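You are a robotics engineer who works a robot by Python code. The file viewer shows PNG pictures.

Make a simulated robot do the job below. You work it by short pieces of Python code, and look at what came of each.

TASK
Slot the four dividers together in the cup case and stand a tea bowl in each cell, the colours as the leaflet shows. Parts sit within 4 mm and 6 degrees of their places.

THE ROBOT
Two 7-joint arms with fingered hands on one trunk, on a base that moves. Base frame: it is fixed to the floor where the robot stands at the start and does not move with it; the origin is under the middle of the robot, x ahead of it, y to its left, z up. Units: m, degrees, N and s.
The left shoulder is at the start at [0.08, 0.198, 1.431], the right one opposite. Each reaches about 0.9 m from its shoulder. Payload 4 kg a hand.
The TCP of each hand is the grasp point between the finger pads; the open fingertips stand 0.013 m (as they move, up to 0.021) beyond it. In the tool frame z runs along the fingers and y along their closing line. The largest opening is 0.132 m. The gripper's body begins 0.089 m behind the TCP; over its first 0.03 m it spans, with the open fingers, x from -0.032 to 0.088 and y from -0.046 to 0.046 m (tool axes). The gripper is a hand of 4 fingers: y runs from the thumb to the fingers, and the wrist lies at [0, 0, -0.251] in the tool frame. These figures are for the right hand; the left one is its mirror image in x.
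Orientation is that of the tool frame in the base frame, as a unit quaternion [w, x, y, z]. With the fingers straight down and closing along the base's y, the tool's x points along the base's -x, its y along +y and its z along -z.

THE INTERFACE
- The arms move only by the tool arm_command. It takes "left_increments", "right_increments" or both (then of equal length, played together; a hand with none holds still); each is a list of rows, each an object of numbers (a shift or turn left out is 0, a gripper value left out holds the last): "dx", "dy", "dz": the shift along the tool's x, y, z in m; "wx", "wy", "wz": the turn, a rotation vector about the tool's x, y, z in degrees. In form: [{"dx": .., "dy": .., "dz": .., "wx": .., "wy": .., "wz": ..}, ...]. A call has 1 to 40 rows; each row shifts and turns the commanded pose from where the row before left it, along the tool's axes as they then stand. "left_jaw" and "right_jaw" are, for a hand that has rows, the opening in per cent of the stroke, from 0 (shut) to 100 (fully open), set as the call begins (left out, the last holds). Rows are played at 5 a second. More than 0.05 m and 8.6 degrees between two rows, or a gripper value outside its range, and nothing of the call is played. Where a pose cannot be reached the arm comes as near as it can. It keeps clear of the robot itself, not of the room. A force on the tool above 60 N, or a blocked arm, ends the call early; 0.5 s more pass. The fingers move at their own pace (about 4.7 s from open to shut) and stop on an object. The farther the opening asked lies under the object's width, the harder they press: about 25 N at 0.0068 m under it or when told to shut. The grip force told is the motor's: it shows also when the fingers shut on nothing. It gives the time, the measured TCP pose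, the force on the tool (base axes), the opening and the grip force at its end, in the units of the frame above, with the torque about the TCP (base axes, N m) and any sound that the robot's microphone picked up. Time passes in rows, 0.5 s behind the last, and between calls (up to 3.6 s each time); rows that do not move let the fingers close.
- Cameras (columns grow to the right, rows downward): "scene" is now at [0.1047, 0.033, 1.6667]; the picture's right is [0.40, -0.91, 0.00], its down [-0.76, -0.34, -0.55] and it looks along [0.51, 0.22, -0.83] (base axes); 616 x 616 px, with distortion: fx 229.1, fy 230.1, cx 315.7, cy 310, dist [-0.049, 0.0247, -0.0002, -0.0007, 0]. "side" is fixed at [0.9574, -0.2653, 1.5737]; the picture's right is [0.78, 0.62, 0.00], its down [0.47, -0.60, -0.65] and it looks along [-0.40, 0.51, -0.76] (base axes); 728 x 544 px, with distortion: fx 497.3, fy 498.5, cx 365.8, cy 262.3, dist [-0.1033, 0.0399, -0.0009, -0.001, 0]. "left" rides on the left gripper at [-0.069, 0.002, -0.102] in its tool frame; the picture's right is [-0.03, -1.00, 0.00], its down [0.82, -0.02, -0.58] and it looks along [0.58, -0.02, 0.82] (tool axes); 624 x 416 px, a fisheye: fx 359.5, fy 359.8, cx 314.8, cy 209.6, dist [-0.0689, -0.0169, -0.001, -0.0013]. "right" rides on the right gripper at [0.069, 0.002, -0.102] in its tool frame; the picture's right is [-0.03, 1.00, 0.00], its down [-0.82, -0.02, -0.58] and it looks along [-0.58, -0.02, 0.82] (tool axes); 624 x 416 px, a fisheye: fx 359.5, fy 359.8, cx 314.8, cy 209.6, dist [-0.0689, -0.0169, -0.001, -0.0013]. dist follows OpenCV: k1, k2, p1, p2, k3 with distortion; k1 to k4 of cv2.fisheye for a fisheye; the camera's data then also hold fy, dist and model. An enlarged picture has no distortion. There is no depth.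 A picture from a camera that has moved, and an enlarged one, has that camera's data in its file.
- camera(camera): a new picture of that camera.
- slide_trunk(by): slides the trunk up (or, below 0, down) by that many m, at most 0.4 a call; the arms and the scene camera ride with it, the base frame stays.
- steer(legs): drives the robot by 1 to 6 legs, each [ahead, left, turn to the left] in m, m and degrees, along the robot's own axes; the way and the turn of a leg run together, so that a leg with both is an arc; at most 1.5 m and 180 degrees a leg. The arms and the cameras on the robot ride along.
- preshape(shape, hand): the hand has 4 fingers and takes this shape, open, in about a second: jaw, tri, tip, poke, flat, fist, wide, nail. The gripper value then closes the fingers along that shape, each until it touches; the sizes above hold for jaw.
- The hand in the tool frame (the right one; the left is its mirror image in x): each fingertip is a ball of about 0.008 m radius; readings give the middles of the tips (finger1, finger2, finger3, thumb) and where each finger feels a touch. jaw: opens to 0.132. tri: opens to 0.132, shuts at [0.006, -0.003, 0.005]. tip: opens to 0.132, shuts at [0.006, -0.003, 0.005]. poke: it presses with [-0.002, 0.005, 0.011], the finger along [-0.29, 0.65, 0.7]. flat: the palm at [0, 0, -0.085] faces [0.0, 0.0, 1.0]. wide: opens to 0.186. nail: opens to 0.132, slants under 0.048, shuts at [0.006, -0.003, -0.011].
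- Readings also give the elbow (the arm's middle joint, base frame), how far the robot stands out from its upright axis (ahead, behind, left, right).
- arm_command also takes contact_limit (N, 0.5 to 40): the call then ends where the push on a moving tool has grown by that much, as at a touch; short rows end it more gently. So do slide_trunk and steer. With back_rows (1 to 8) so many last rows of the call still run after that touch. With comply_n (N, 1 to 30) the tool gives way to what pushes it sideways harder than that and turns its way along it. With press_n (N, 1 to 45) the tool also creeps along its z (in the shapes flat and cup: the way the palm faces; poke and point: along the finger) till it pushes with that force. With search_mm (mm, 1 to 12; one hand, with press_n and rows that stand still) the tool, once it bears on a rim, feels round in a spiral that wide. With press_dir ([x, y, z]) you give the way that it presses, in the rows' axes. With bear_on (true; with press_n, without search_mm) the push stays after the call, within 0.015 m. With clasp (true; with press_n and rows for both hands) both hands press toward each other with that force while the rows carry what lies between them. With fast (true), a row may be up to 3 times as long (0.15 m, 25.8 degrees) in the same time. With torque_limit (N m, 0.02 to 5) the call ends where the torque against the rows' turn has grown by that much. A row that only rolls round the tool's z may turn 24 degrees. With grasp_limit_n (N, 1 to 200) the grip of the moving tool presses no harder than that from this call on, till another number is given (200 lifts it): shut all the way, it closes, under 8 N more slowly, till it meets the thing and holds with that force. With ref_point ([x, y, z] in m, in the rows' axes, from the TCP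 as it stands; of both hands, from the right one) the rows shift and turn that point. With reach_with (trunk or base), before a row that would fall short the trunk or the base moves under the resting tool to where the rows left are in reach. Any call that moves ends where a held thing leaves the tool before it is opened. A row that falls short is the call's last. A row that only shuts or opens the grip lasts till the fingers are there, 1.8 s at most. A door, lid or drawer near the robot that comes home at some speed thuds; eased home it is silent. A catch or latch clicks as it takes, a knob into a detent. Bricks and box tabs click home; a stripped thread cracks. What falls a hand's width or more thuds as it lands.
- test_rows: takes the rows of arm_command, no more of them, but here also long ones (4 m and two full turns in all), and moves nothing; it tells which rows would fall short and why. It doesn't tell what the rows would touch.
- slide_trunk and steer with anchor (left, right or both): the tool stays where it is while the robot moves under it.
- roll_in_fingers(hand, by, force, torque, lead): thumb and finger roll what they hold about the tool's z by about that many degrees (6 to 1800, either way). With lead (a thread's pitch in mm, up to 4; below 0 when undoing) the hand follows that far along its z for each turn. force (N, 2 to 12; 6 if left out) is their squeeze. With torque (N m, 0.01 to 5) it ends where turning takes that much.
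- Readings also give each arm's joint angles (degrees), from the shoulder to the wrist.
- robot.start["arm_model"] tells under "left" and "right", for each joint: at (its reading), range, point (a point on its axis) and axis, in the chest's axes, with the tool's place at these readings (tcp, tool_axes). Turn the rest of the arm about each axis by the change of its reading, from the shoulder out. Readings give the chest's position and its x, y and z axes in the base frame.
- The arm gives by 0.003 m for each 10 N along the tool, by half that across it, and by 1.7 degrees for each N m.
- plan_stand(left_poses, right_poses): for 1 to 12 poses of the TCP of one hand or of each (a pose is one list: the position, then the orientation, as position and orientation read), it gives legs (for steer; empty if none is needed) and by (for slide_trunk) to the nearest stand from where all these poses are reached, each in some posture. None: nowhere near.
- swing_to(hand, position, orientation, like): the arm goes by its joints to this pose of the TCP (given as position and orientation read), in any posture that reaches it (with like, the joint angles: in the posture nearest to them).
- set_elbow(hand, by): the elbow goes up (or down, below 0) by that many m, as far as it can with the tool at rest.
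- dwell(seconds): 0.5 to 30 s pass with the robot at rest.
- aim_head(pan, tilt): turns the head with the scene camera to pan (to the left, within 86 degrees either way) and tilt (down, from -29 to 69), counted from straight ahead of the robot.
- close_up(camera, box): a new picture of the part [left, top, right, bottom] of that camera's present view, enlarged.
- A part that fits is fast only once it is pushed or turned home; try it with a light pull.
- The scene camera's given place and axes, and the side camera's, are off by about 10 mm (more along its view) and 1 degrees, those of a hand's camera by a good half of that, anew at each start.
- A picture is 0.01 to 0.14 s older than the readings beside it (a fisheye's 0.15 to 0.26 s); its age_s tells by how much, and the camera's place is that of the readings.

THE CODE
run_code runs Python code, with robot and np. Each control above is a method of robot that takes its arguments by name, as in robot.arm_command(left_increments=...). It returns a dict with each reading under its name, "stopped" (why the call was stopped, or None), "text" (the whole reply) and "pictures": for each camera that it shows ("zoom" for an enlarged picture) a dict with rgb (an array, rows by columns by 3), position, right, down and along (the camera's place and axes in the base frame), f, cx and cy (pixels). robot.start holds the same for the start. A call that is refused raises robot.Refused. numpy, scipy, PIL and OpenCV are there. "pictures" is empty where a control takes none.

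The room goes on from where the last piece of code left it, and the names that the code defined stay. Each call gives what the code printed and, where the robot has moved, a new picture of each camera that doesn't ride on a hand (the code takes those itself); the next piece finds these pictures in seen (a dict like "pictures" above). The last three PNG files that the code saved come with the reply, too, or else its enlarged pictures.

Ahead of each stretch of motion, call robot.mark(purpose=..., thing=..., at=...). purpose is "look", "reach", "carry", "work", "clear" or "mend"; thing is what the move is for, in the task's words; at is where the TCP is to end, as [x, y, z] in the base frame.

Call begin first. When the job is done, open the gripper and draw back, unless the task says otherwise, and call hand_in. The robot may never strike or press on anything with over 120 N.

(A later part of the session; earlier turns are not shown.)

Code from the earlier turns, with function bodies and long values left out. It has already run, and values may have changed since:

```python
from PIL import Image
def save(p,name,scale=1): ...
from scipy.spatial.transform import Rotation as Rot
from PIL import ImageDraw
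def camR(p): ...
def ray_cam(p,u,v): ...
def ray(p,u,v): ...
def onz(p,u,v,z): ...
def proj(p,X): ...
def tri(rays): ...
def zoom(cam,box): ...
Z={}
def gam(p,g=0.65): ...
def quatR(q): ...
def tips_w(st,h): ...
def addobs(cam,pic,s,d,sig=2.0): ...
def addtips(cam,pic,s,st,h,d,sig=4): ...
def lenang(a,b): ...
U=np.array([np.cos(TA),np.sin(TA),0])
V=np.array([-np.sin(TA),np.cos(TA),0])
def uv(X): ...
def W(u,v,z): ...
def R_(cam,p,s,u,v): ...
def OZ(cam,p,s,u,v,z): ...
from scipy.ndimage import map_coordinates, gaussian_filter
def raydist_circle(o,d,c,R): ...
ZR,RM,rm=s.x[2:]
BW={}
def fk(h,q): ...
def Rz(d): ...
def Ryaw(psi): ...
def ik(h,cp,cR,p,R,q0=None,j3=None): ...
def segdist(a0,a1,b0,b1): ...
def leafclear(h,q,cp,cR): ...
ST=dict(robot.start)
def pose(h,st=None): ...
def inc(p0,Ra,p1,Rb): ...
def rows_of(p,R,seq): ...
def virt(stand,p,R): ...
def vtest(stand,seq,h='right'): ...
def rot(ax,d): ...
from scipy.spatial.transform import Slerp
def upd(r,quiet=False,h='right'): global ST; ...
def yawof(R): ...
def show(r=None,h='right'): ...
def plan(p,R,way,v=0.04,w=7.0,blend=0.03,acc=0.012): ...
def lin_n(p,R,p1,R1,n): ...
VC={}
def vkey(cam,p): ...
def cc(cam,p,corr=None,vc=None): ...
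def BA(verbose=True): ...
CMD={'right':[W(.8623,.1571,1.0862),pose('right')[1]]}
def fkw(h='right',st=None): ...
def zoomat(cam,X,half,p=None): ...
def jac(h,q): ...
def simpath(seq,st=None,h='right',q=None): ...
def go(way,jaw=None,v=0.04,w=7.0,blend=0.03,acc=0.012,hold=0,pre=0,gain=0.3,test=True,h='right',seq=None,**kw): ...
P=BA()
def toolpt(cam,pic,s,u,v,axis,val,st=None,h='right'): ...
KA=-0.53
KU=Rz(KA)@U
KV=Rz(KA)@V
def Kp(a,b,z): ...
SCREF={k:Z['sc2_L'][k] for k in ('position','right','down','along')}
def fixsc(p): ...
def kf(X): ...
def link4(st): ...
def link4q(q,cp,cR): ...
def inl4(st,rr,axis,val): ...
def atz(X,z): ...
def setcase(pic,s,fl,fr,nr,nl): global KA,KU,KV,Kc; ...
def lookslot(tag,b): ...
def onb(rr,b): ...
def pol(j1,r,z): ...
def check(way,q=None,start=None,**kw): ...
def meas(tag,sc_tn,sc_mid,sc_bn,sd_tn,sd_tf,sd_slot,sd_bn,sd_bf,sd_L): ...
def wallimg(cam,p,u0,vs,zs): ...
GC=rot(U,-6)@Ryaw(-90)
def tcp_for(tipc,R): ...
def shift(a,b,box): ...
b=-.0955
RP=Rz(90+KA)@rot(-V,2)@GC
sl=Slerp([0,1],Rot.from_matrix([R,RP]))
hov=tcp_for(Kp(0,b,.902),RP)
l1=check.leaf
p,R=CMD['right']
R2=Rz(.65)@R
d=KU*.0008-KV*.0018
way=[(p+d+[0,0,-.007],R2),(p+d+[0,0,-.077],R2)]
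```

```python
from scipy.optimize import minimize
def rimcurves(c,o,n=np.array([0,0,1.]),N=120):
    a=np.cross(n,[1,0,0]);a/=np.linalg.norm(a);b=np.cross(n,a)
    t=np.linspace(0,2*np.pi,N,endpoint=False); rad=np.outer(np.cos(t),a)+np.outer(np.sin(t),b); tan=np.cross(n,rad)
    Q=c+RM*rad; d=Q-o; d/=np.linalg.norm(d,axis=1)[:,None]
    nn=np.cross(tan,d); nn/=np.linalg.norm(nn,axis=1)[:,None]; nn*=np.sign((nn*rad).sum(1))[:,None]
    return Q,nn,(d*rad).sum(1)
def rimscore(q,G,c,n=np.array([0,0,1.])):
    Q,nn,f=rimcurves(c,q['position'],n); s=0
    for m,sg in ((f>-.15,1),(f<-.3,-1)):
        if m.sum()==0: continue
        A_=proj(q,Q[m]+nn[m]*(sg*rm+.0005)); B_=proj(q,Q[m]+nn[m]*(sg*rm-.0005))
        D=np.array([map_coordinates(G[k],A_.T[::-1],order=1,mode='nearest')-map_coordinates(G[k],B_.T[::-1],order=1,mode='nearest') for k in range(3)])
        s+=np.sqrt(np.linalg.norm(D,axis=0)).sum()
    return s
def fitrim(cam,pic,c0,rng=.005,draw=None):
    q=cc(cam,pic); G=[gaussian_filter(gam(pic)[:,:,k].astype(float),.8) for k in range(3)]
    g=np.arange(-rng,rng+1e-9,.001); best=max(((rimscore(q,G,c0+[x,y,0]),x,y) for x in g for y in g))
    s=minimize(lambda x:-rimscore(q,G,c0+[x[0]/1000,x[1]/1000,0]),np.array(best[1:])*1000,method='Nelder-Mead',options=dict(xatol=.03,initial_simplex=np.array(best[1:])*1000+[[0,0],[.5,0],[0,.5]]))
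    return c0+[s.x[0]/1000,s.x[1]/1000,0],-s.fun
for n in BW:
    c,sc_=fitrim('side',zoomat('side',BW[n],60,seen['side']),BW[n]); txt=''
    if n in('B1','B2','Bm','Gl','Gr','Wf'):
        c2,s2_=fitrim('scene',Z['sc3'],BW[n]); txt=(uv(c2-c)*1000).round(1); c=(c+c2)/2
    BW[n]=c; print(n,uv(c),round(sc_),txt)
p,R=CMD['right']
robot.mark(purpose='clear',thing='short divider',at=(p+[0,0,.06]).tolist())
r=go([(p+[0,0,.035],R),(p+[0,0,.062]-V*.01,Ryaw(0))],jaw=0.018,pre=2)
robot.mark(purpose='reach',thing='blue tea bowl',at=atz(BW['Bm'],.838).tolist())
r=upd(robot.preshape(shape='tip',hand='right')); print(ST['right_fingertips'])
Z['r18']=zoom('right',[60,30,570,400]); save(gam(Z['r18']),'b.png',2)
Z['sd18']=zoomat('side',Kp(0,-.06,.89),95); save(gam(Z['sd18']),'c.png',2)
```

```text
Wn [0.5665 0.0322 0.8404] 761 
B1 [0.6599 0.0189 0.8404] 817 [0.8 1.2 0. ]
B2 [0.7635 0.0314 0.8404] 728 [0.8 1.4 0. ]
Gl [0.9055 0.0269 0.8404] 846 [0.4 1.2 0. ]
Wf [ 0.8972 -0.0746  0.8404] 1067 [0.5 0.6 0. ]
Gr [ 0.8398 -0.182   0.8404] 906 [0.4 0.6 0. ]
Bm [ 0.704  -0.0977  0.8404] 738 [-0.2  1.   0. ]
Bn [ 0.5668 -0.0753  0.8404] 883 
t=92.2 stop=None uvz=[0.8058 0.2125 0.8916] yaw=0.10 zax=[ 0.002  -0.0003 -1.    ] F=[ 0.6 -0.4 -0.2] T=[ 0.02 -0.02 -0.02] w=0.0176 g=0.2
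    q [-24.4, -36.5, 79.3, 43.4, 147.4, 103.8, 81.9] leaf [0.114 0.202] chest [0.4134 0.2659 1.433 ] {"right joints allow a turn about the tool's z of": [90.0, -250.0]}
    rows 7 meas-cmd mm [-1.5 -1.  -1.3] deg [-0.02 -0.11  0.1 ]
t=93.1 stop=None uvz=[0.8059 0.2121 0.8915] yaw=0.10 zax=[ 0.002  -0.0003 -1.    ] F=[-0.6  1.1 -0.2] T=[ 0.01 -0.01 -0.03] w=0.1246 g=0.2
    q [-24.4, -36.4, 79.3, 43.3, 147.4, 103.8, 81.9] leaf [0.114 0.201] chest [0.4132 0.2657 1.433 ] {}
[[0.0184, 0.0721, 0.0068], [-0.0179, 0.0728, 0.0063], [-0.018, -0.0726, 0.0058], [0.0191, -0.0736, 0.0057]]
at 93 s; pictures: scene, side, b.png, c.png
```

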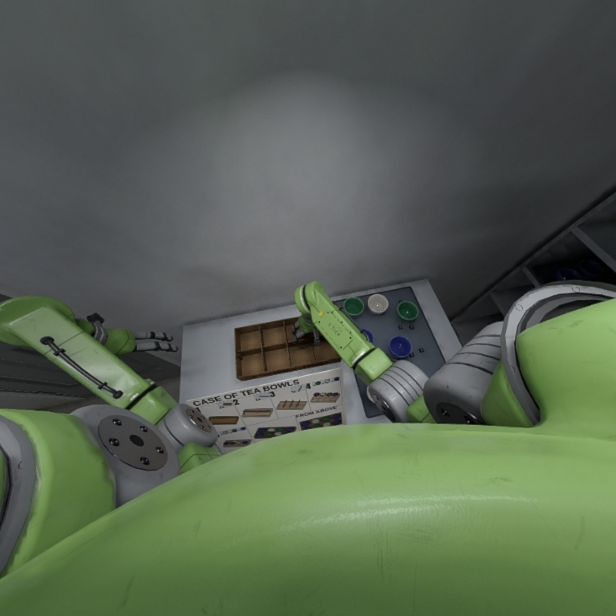

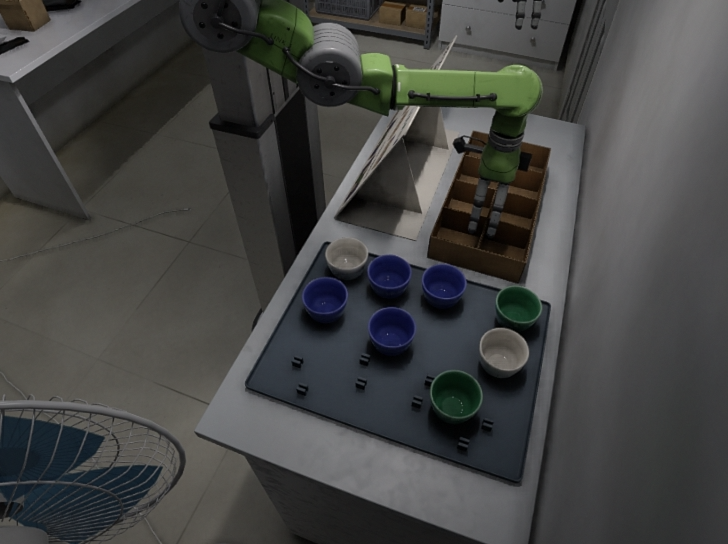

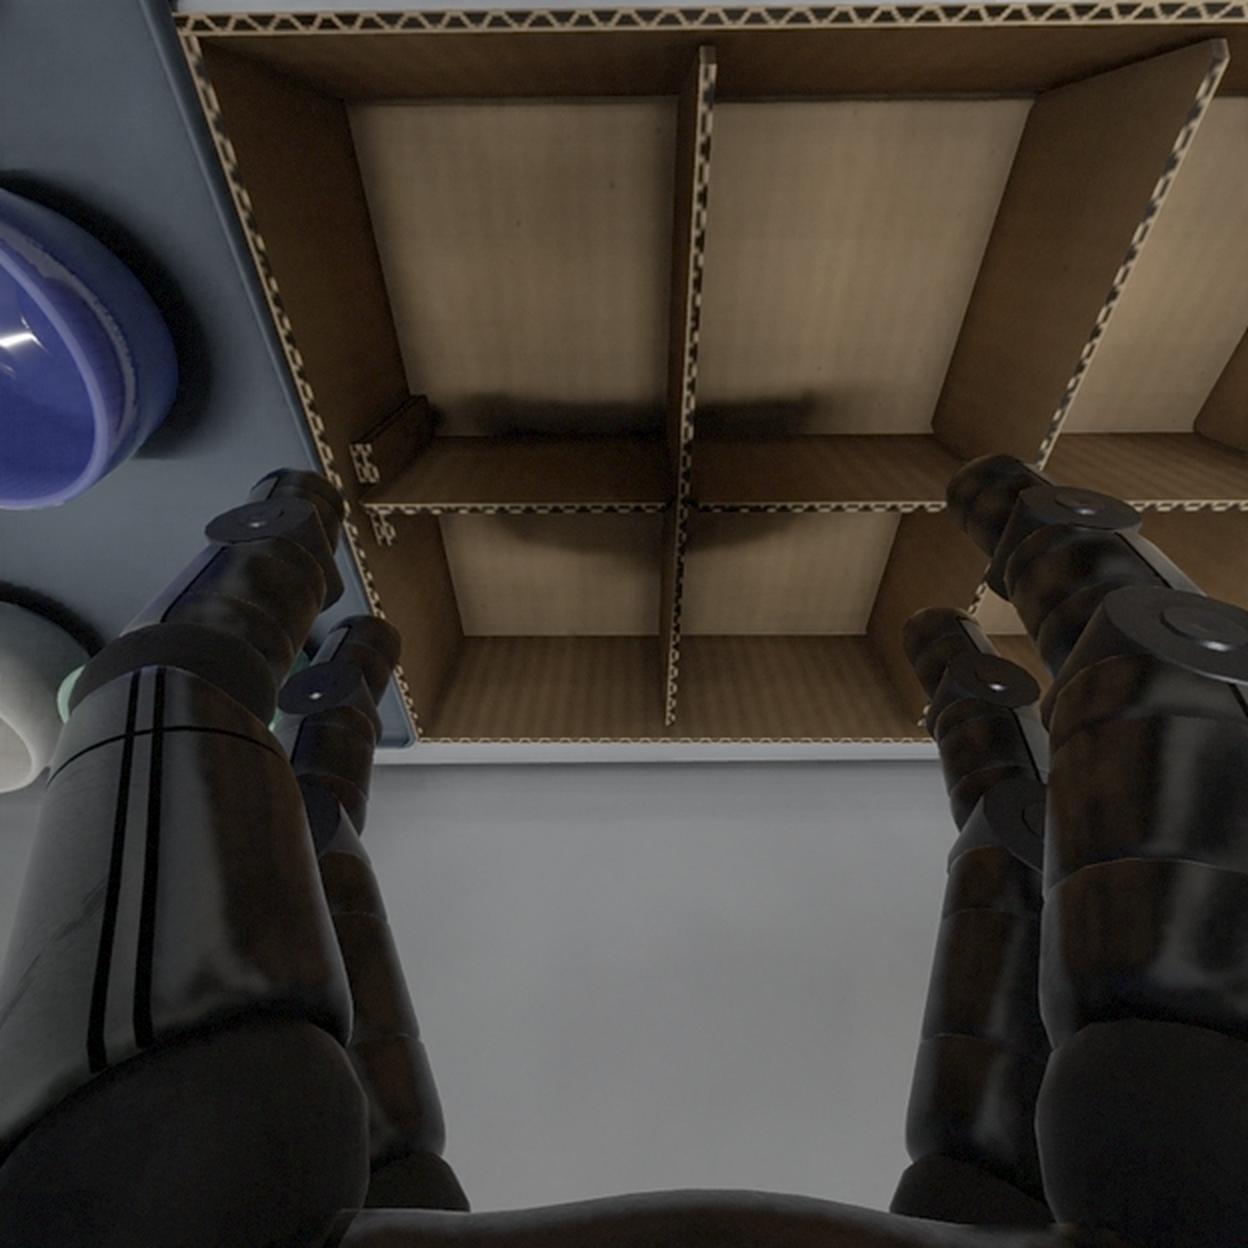

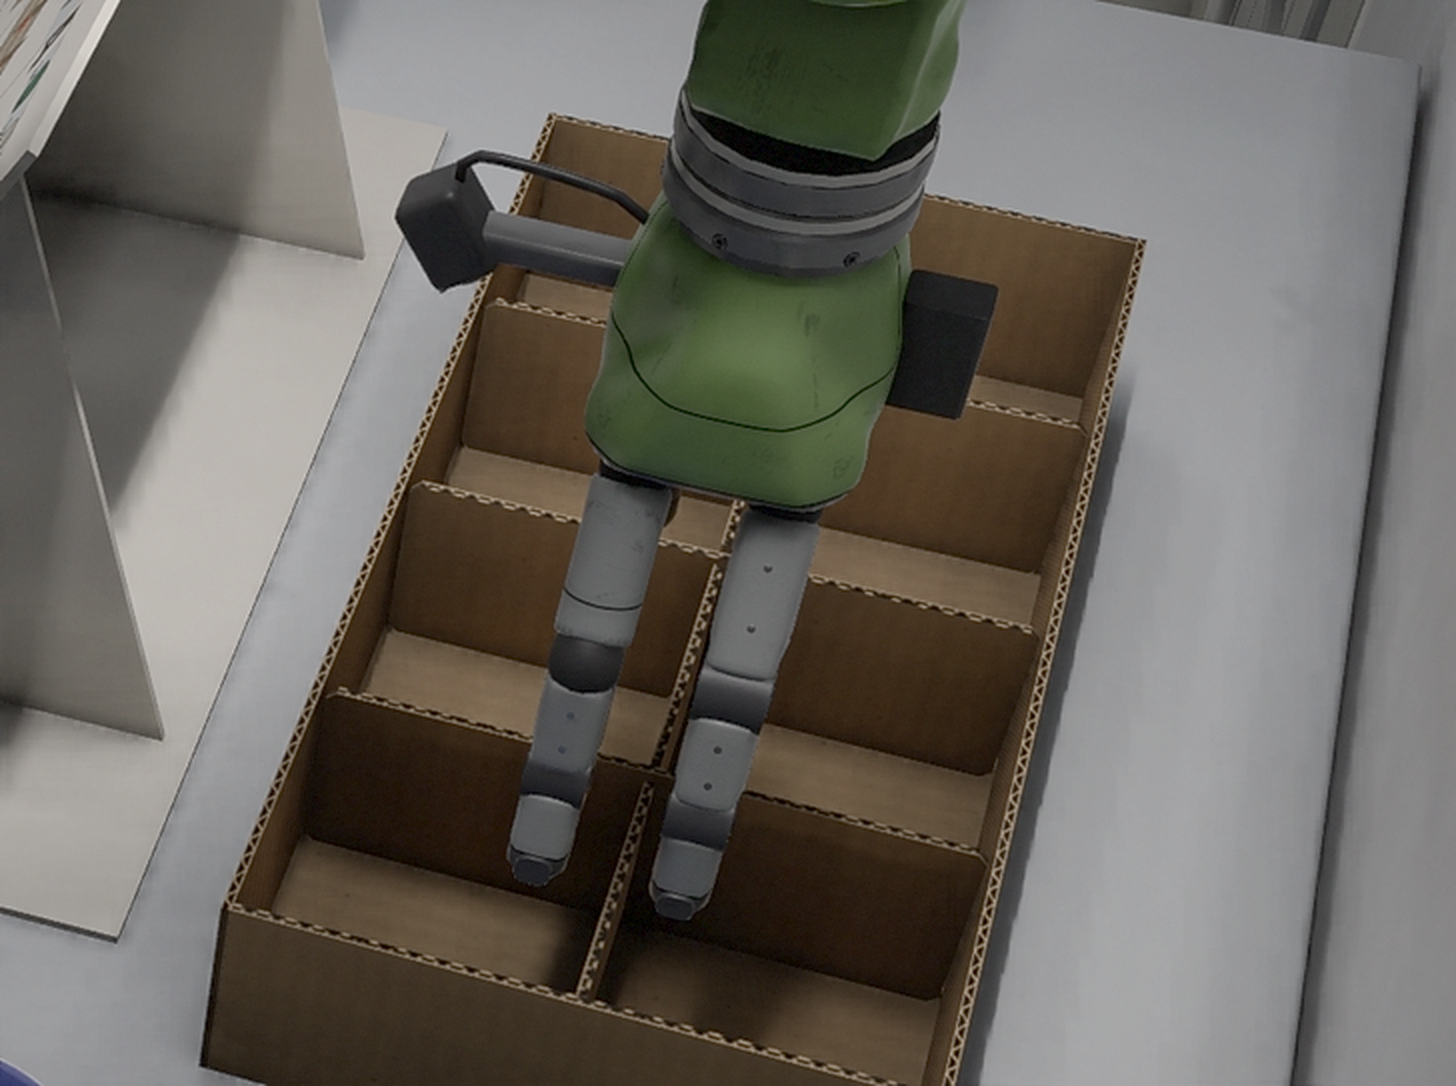

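```python
p,R=CMD['right']
way=[(W(.79,.03,.89),Ryaw(0)),(atz(BW['Bm'],.885),Ryaw(0)),(atz(BW['Bm'],.872),Ryaw(0))]
check(way)
robot.mark(purpose='reach',thing='blue tea bowl',at=atz(BW['Bm'],.84).tolist())
r=go(way,jaw=0.094,blend=.05,acc=.009,gain=.5); print(ST['right_fingertips'])
Z['r19']=zoom('right',[60,30,570,400]); save(gam(Z['r19']),'b.png',2)
Z['sd19']=zoomat('side',BW['Bm']+[0,0,.03],80); save(gam(Z['sd19']),'c.png',2)
Z['sc19']=fixsc(zoom('scene',[228,285,348,405])); save(gam(Z['sc19']),'a.png',2)
```

```text
min [-23. -59.  80.  43. 147.  95.  23.] max [ 38. -37.  89.  51. 151. 104.  81.] end [ 38. -57.  87.  49. 151.  95.  23.] fold 140.0 leaf [0.115 0.202] n 12
t=96.5 stop=stopped in row 8 (right hand): the arm was blocked (arm near the robot's body); the commanded pose is now the measured one uvz=[0.7901 0.0574 0.8887] yaw=0.10 zax=[ 0.0035  0.0096 -0.9999] F=[ 0.3 -0.2  0. ] T=[-0.03  0.02  0.01] w=0.0924 g=0.1
    q [3.0, -48.8, 81.9, 53.0, 148.2, 103.7, 54.5] leaf [0.148 0.232] chest [0.4116 0.2669 1.4295] {"right joints allow a turn about the tool's z of": [120.0, -230.0], 'stops so far': 1, 'stopped in row 8 (right hand)': "the arm was blocked (arm near the robot's body); the commanded pose is now the measured one"}
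    rows 13 meas-cmd mm [ 86.1 155.1  16.7] deg [ 0.55 -0.2   0.1 ]
[[0.017, 0.0548, 0.0058], [-0.0183, 0.0553, 0.0047], [-0.0181, -0.0539, 0.0046], [0.0178, -0.0551, 0.0059]]
at 96 s; pictures: scene, side, b.png, c.png, a.png
```

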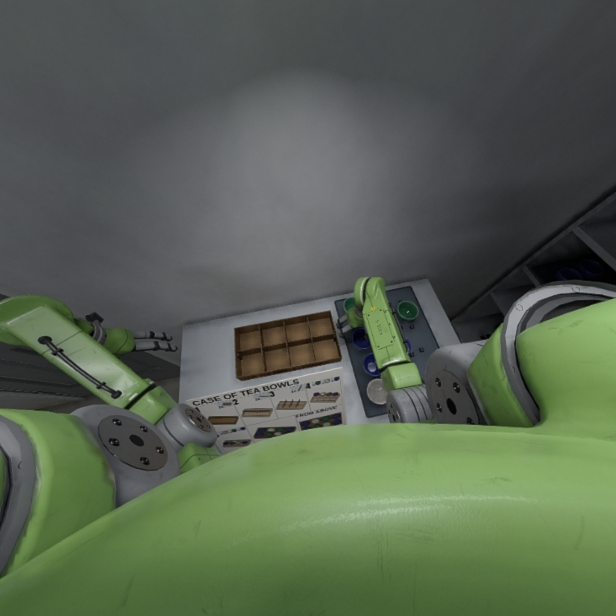

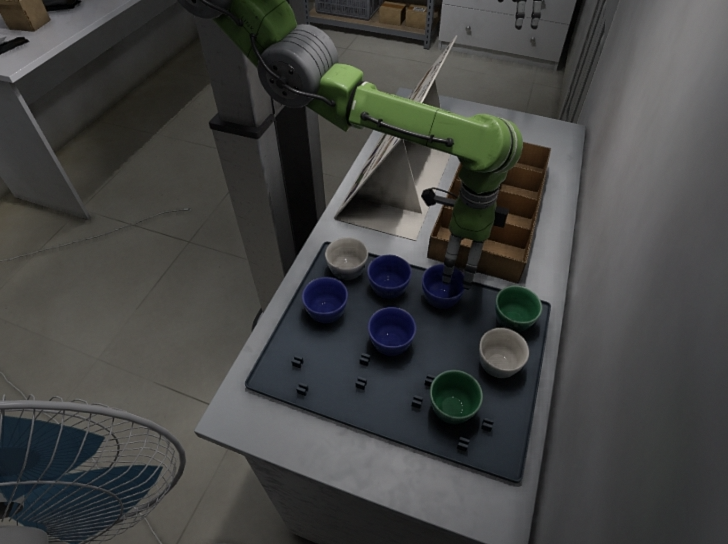

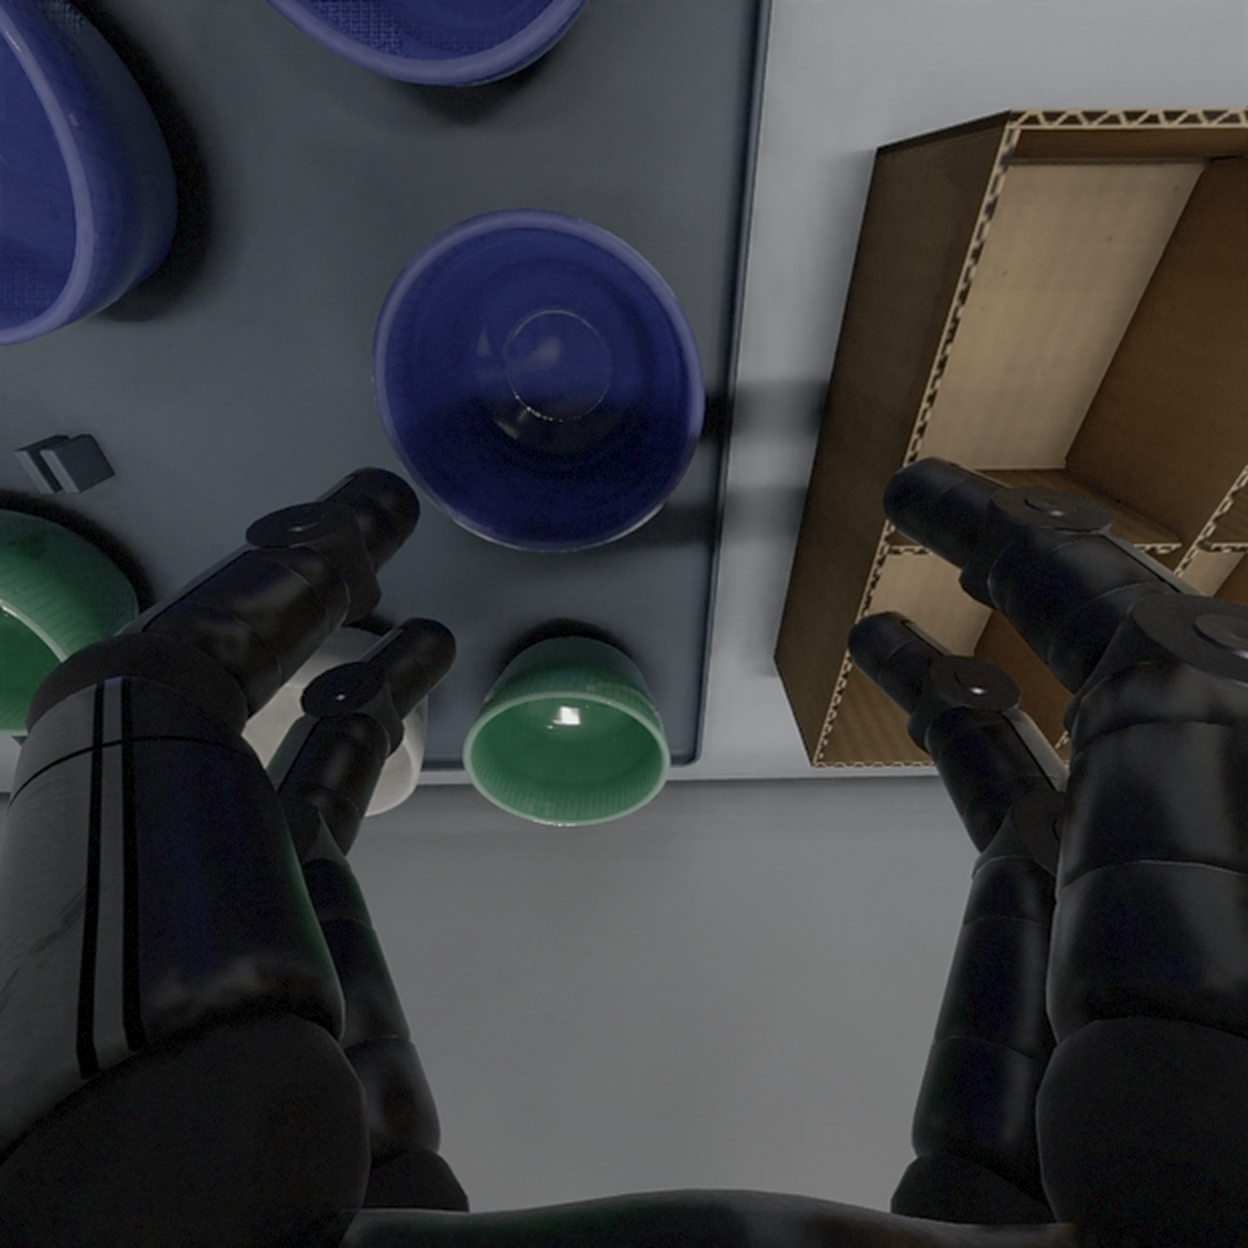

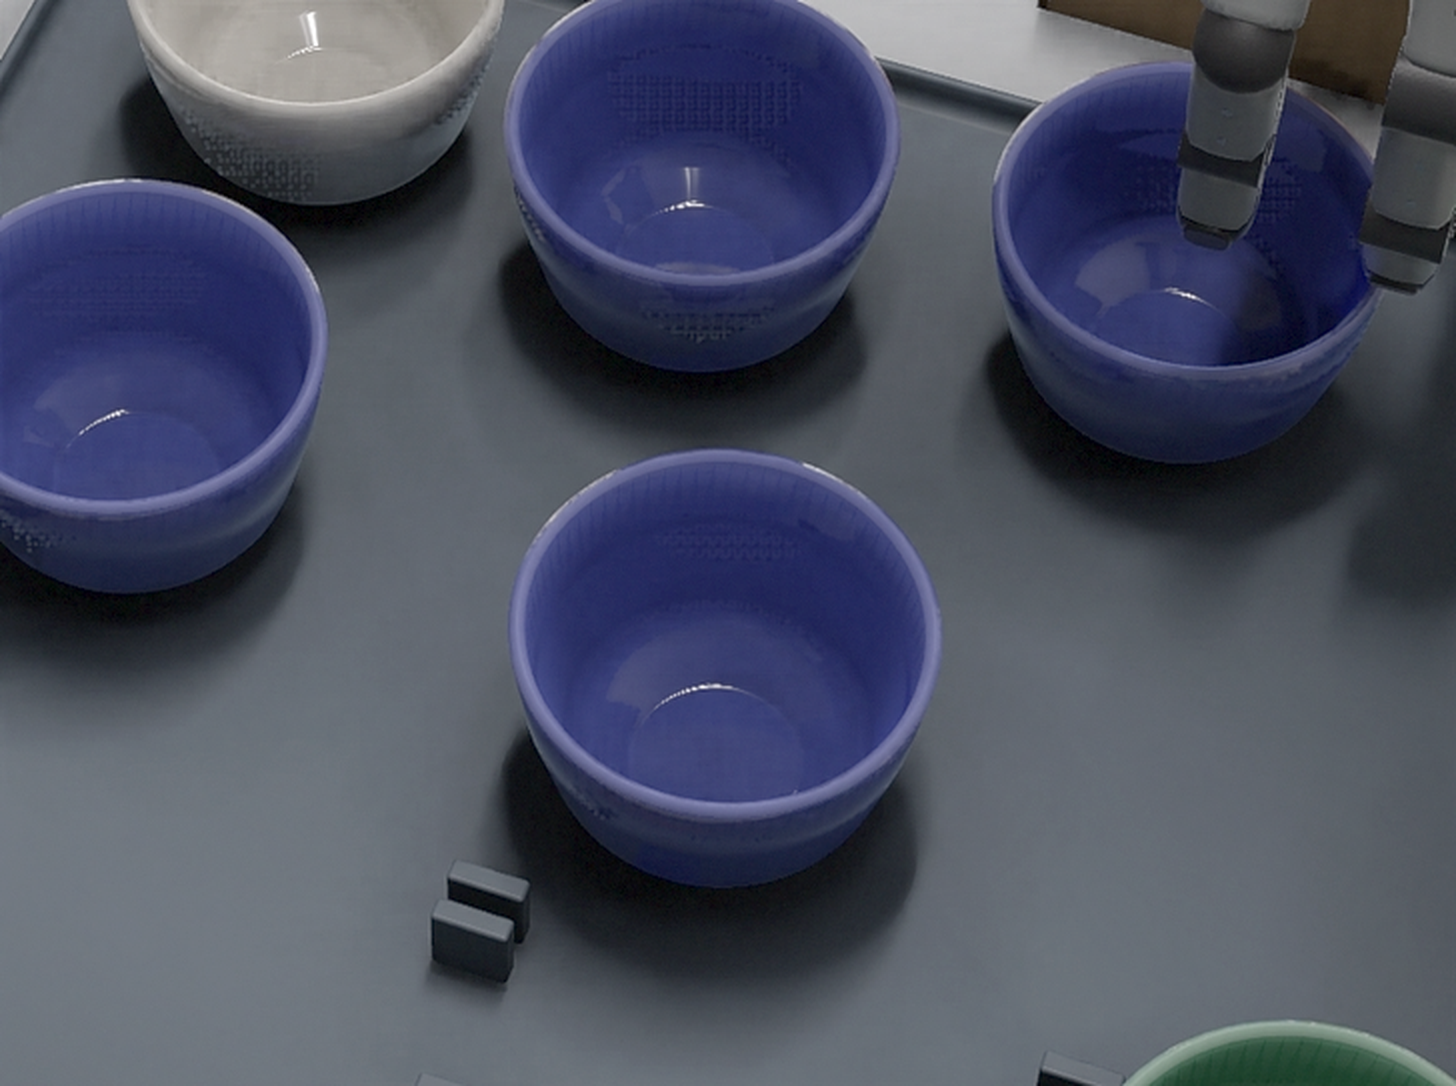

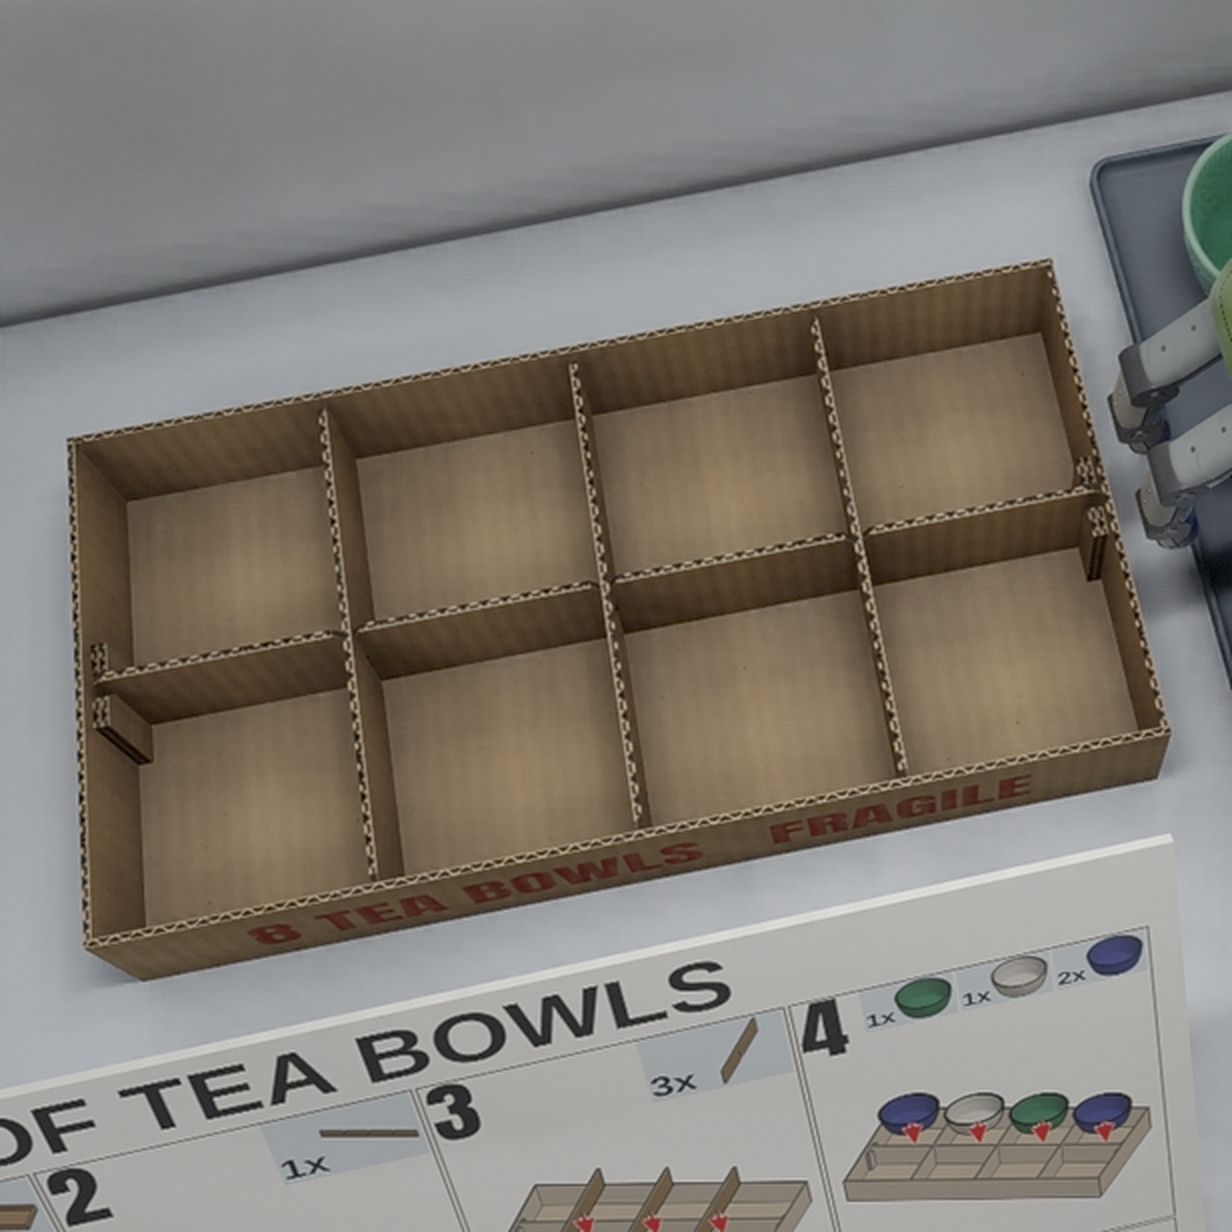

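```python
print('f1 hub',toolpt('right',Z['r19'],2,1052,510,0,.0275),'th hub',toolpt('right',Z['r19'],2,297,527,0,.0275),'f2 hub',toolpt('right',Z['r19'],2,974,684,0,-.0085),'f3 hub',toolpt('right',Z['r19'],2,343,688,0,-.0085))
def body(qs):
    qs=np.atleast_2d(qs); j1=np.radians(qs[:,0]); s=np.sin(np.radians(-qs[:,1]))
    x=.078-.168*s*np.cos(j1)-(.06*np.cos(j1)+.055*np.abs(np.sin(j1)))
    return np.where(qs[:,0]>-8,x+.098,1).min()
_check=check
def check(way,q=None,start=None,**kw):
    qs=simpath(plan(*(start or CMD['right']),way,**kw),q=q); cp=np.array(ST['chest position']); cR=np.array(ST['chest axes']).T
    lc=np.array([leafclear('right',q,cp,cR) for q in qs]); check.leaf=lc[:,0].min(); check.body=body(qs)
    print('min',qs.min(0).round(0),'max',qs.max(0).round(0),'end',qs[-1].round(0),'body',round(check.body,3),'leaf',lc.min(0).round(3),'n',len(qs)); return qs
def tcpb(c,psi,z): R=Ryaw(psi); return atz(c-.018*R[:,0],z),R
CELL={'f1':(.0477,-.144),'f2':(.0477,-.048),'f3':(.0477,.048),'f4':(.0477,.144),'n1':(-.0477,-.144),'n2':(-.0477,-.048),'n3':(-.0477,.048),'n4':(-.0477,.144)}
cp=np.array(ST['chest position']); cR=np.array(ST['chest axes']).T
for j3 in (55,48):
    q,e=ik('right',cp,cR,*pose('right'),ST['right_joint angles'],j3=j3); print('j3',j3,q.round(0),'elbow dz',(fk('right',q)[2][3]-fk('right',ST['right_joint angles'])[2][3])[2].round(3))
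    cur=pose('right')
    for bn,cn,ps in [('B2','f1',45),('Gr','f2',20),('Wf','f3',60)]:
        ce=Kp(*CELL[cn],0)
        w1=[tcpb(BW[bn],ps,.88),tcpb(BW[bn],ps,.839)]; w2=[tcpb(BW[bn],ps,.92),tcpb(ce,45,.92),tcpb(ce,45,.839)]
        q=check(w1,q,cur)[-1]; q=check(w2,q,w1[-1])[-1]; cur=w2[-1]
print(ST['trunk travel left (down, up)'], uv(seen['scene']['position']),uv(SCREF['position']))
```

```text
f1 hub [ 0.0275  0.0616 -0.0186] th hub [ 0.0275 -0.0565 -0.0195] f2 hub [-0.0085  0.0615 -0.0195] f3 hub [-0.0085 -0.0614 -0.0182]
j3 55 [  3. -36.  55.  76. 141. 117.  48.] elbow dz -0.051
min [  3. -40.  53.  70. 141. 105.   5.] max [  5. -36.  59.  76. 147. 117.  47.] end [  5. -36.  53.  70. 147. 105.   7.] body 0.004 leaf [0.12  0.204] n 11
min [-17. -42.  43.  53. 138. 105.   1.] max [  5. -10.  65.  75. 147. 122.  29.] end [-17. -10.  43.  53. 147. 105.  29.] body 0.001 leaf [0.08 0.13] n 12
min [-16. -17.  40.  43. 144. 101.   2.] max [ 34.   1.  50.  58. 149. 110.  29.] end [ 34.   1.  40.  43. 149. 101.   5.] body 0.059 leaf [0.081 0.132] n 14
min [-29. -22.  36.  44. 138. 103.  -2.] max [ 34.   1.  59.  62. 148. 122.  42.] end [-29.   1.  36.  48. 148. 103.  42.] body 0.047 leaf [0.085 0.112] n 19
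min [-28. -11.  37.  43. 145. 101. -21.] max [ 17.   0.  49.  54. 149. 110.  41.] end [ 17.  -1.  41.  43. 149. 101. -18.] body 0.079 leaf [0.083 0.113] n 13
min [-39. -14.  24.  39. 138.  98. -24.] max [ 17.  19.  57.  56. 150. 121.  55.] end [-39.  19.  24.  39. 150.  98.  55.] body 0.07 leaf [0.112 0.128] n 19
j3 48 [  3. -32.  48.  81. 139. 120.  46.] elbow dz -0.062
min [  3. -36.  46.  75. 140. 108.   3.] max [  5. -32.  52.  81. 146. 120.  45.] end [  5. -33.  46.  75. 146. 108.   6.] body 0.013 leaf [0.118 0.199] n 11
min [-17. -38.  37.  59. 136. 107.  -1.] max [  5.  -8.  58.  80. 146. 126.  28.] end [-17.  -8.  37.  59. 146. 107.  28.] body 0.009 leaf [0.075 0.125] n 12
min [-16. -15.  34.  48. 143. 103.   0.] max [ 34.   3.  44.  63. 148. 113.  28.] end [ 34.   3.  34.  48. 148. 103.   4.] body 0.066 leaf [0.077 0.127] n 14
min [-29. -19.  30.  49. 136. 105.  -4.] max [ 34.   3.  53.  68. 147. 126.  41.] end [-29.   3.  30.  53. 147. 105.  41.] body 0.055 leaf [0.081 0.105] n 19
min [-28.  -9.  31.  49. 143. 104. -22.] max [ 17.   2.  43.  60. 148. 113.  40.] end [ 17.   1.  36.  49. 148. 104. -19.] body 0.086 leaf [0.078 0.106] n 13
min [-39. -12.  19.  43. 136.  99. -26.] max [ 17.  21.  50.  63. 150. 125.  54.] end [-39.  21.  19.  43. 150.  99.  54.] body 0.078 leaf [0.108 0.119] n 19
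[-0.84, 0.0] [0.5095 0.2526 1.6567] [0.51   0.2526 1.6594]
at 96 s; pictures: none, as the robot has not moved
```

```python
vc0=VC[vkey('scene',SCREF)]
SCREF=dict(SCREF); SCREF['position']=np.array(SCREF['position'])-[0,0,.003]; VC[vkey('scene',SCREF)]=vc0
fixsc(Z['sc19']); print('leaf corner',proj(cc('scene',Z['sc19']),P['F_tr'])*2,proj(cc('scene',Z['sc10']),P['F_tr'])*2)
setcase(Z['sc19'],2,(66.5,437.5),(1050.5,258.5),(1170.5,733),(83.5,947))
tg,R=tcpb(BW['B2'],45,.840)
robot.mark(purpose='mend',thing='arm near the body',at=CMD['right'][0].tolist())
r=upd(robot.set_elbow(hand='right',by=-0.06)); CMD['right']=list(pose('right'))
way=[(atz(tg,.872),R),(tg,R)]
check(way); assert check.body>0
robot.mark(purpose='reach',thing='blue tea bowl',at=tg.tolist())
r=go(way,jaw=0.098,blend=.008,acc=.008,gain=.5); print(ST['right_fingertips'])
def lookhand(tag,c,name='b.png'):
    pic=Z['r'+tag]=zoom('right',[140,35,505,330])
    p,R=pose('right'); c2,sc_=fitrim('right',pic,c,rng=.004)
    im=Image.fromarray(gam(pic)).resize((1248,1248),Image.LANCZOS); d=ImageDraw.Draw(im)
    for x in proj(cc('right',pic),rimcurves(c2,pic['position'],N=40)[0])*2+.5: d.ellipse([x[0]-2,x[1]-2,x[0]+2,x[1]+2],fill='red')
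    im.save(name); t=R.T@(c2-p); print('bowl in tool',t,round(sc_)); return t
t=lookhand('20',BW['B2'])
```

```text
leaf corner [[1174.9315  845.4419]] [[1173.9363  847.9686]]
case [0.8088 0.3193 0.8465] -0.8 [array([0.0968, 0.1929]), array([ 0.0969, -0.1927]), array([-0.0969, -0.1931]), array([-0.0968,  0.1929])]
t=97.7 stop=None uvz=[0.7903 0.0573 0.889 ] yaw=0.10 zax=[ 0.0055  0.0092 -0.9999] F=[-0.  -0.4 -0.4] T=[-0.02  0.02  0.  ] w=0.0924 g=0.0
    q [3.0, -36.3, 55.6, 76.9, 140.9, 118.1, 47.4] leaf [0.13  0.204] chest [0.4118 0.2664 1.4266] {'stops so far': 1}
min [  3. -39.  53.  70. 141. 106.   5.] max [  5. -36.  58.  76. 146. 118.  46.] end [  5. -36.  53.  70. 146. 106.   7.] body 0.005 leaf [0.12  0.203] n 11
t=101.3 stop=None uvz=[0.7758 0.044  0.8438] yaw=45.14 zax=[ 0.  0. -1.] F=[ 0.6  0.9 -0.1] T=[ 0.02 -0.01  0.  ] w=0.0963 g=0.3
    q [5.1, -36.7, 53.1, 71.8, 146.1, 106.9, 6.1] leaf [0.121 0.208] chest [0.4117 0.2664 1.4266] {"right joints allow a turn about the tool's z of": [170.0, -180.0], 'stops so far': 1}
    rows 13 meas-cmd mm [-0.4 -0.2  3.8] deg [0.   0.   0.14]
[[0.0184, 0.0554, 0.0056], [-0.0179, 0.0572, 0.0048], [-0.0182, -0.0569, 0.0056], [0.0179, -0.0569, 0.0055]]
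bowl in tool [ 0.0162 -0.0013  0.0034] 864
at 101 s; pictures: scene, side, b.png
```

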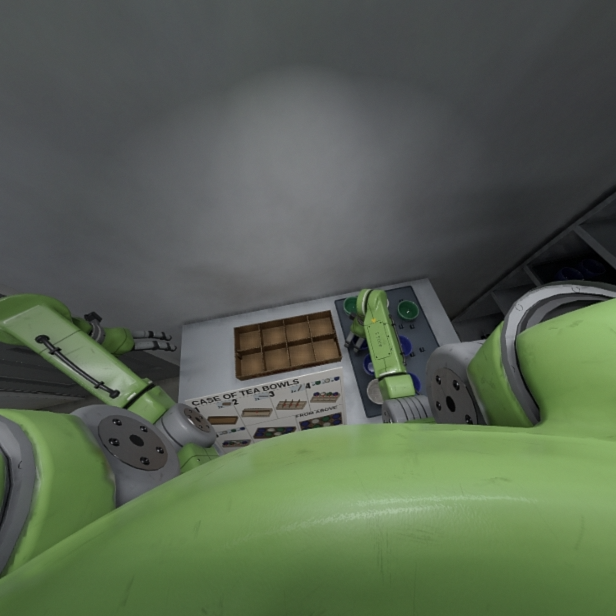

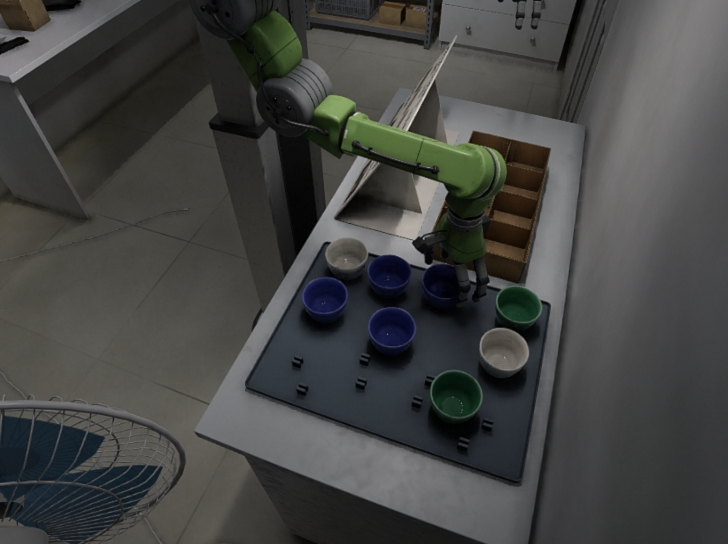

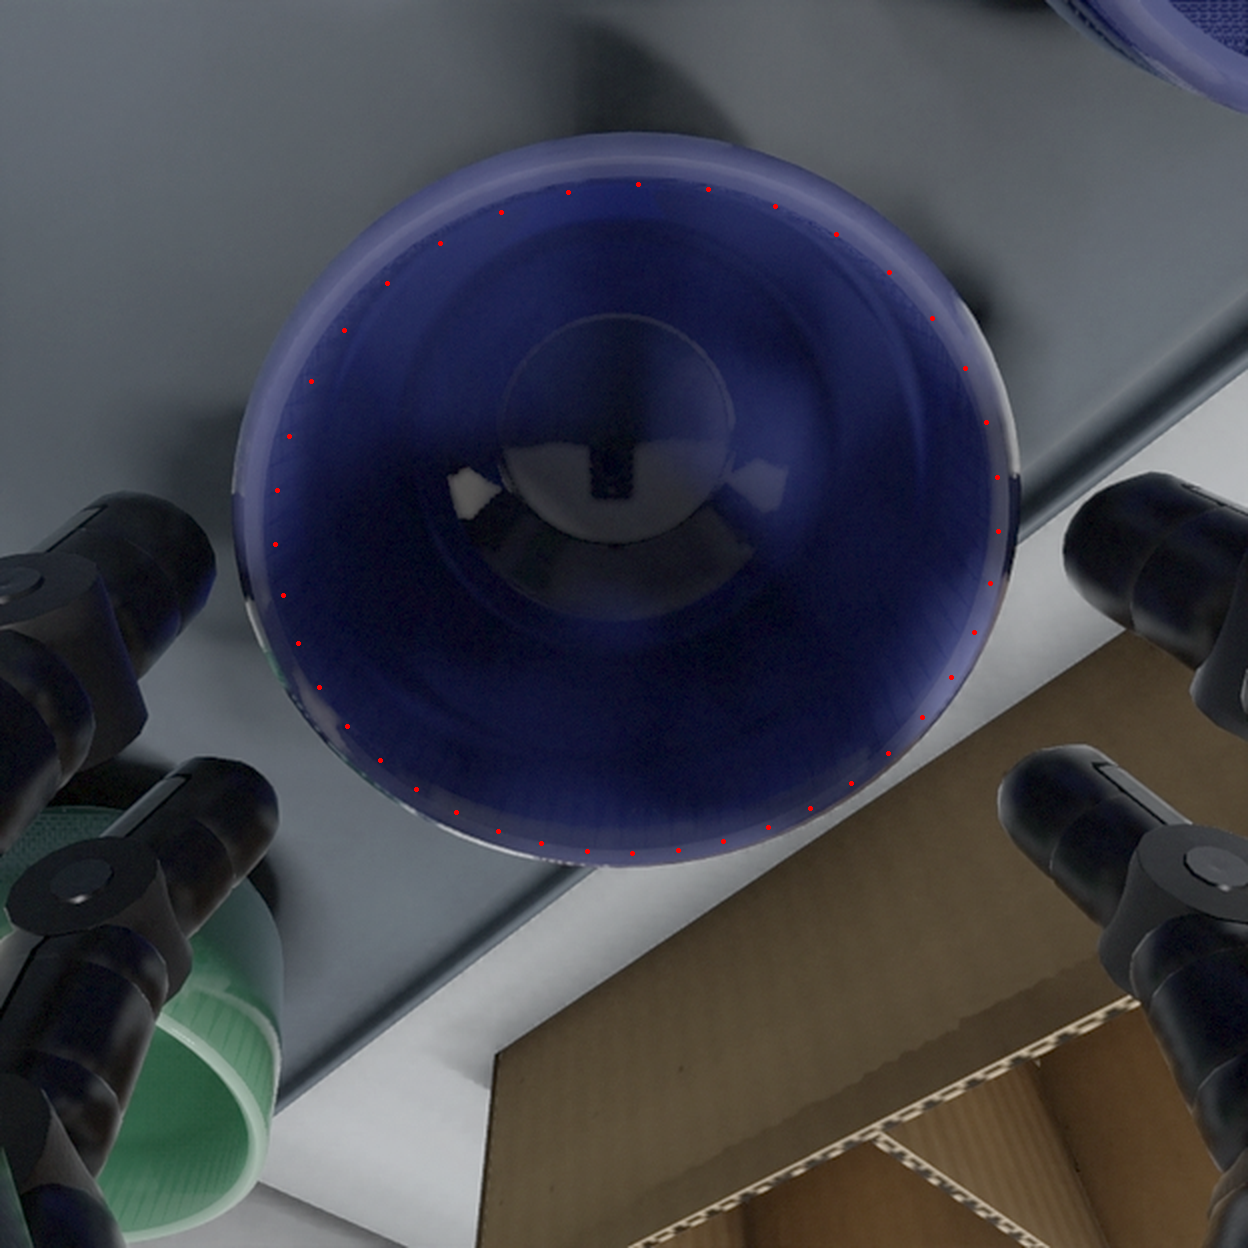

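```python
st20=dict(ST)
print(proj(cc('right',Z['r20']),tips_w(ST,'right'))*2)
def fitrim3(pic,c0,st=None,tilt=False,rng=.005):
    q=cc('right',pic); p,R=pose('right',st); G=[gaussian_filter(gam(pic)[:,:,k].astype(float),1.2) for k in range(3)]
    def nrm(x): return Rot.from_rotvec(R@np.radians([x[3],x[4],0])).apply([0,0,1.]) if len(x)>3 else np.array([0,0,1.])
    def sc_(x):
        Q,nn,f=rimcurves(c0+R@np.array(x[:3])/1000,q['position'],nrm(x))
        A_=proj(q,Q+nn*(rm+.0005)); B_=proj(q,Q+nn*(rm-.0005))
        D=np.array([map_coordinates(G[k],A_.T[::-1],order=1,mode='nearest')-map_coordinates(G[k],B_.T[::-1],order=1,mode='nearest') for k in range(3)])
        return -np.sqrt(np.linalg.norm(D,axis=0)).sum()
    g=np.arange(-rng*1000,rng*1000+.1,1.); L=sorted((sc_([x,y,z]),x,y,z) for x in g for y in g for z in g)[:4]
    best=None
    for l in L:
        x0=np.array(list(l[1:])+([0,0] if tilt else []),float)
        s=minimize(sc_,x0,method='Nelder-Mead',options=dict(xatol=.02,initial_simplex=np.vstack([x0,x0+np.eye(len(x0))*.7])))
        if best is None or s.fun<best.fun: best=s
    return c0+R@best.x[:3]/1000,nrm(best.x),-best.fun
def lookhand(tag,c,name='b.png',tilt=False,rng=.005):
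    pic=Z['r'+tag]=zoom('right',[140,35,505,330])
    p,R=pose('right'); c2,n,sc_=fitrim3(pic,c,tilt=tilt,rng=rng)
    im=Image.fromarray(gam(pic)).resize((1248,1248),Image.LANCZOS); d=ImageDraw.Draw(im)
    for x in proj(cc('right',pic),rimcurves(c2,pic['position'],n,N=40)[0])*2+.5: d.ellipse([x[0]-2,x[1]-2,x[0]+2,x[1]+2],fill='red')
    for x in proj(cc('right',pic),tips_w(ST,'right'))*2+.5: d.ellipse([x[0]-3,x[1]-3,x[0]+3,x[1]+3],fill='yellow')
    im.save(name); t=R.T@(c2-p); print('bowl in tool',t,'world',uv(c2),round(sc_)); return t
t=lookhand('20',BW['B2'])
Z['sd20']=zoomat('side',BW['B2']+[0,0,.01],50); save(gam(Z['sd20'],.5),'c.png',2)
print(proj(cc('side',Z['sd20']),tips_w(ST,'right'))*2, ST['trunk travel left (down, up)'], uv(fkw()[0]))
```

```text
[[1134.3708  551.6162]
 [1068.9572  804.1408]
 [ 227.5217  817.5864]
 [ 151.331   578.3031]]
bowl in tool [ 0.0185 -0.0021  0.0011] world [0.7643 0.0293 0.8427] 936
[[ 507.1471  309.8772]
 [ 734.3822  210.3752]
 [1197.6109  830.3377]
 [ 953.6135  928.7763]] [-0.84, 0.0] [0.7751 0.0445 0.8442]
at 101 s; pictures: b.png, c.png
```

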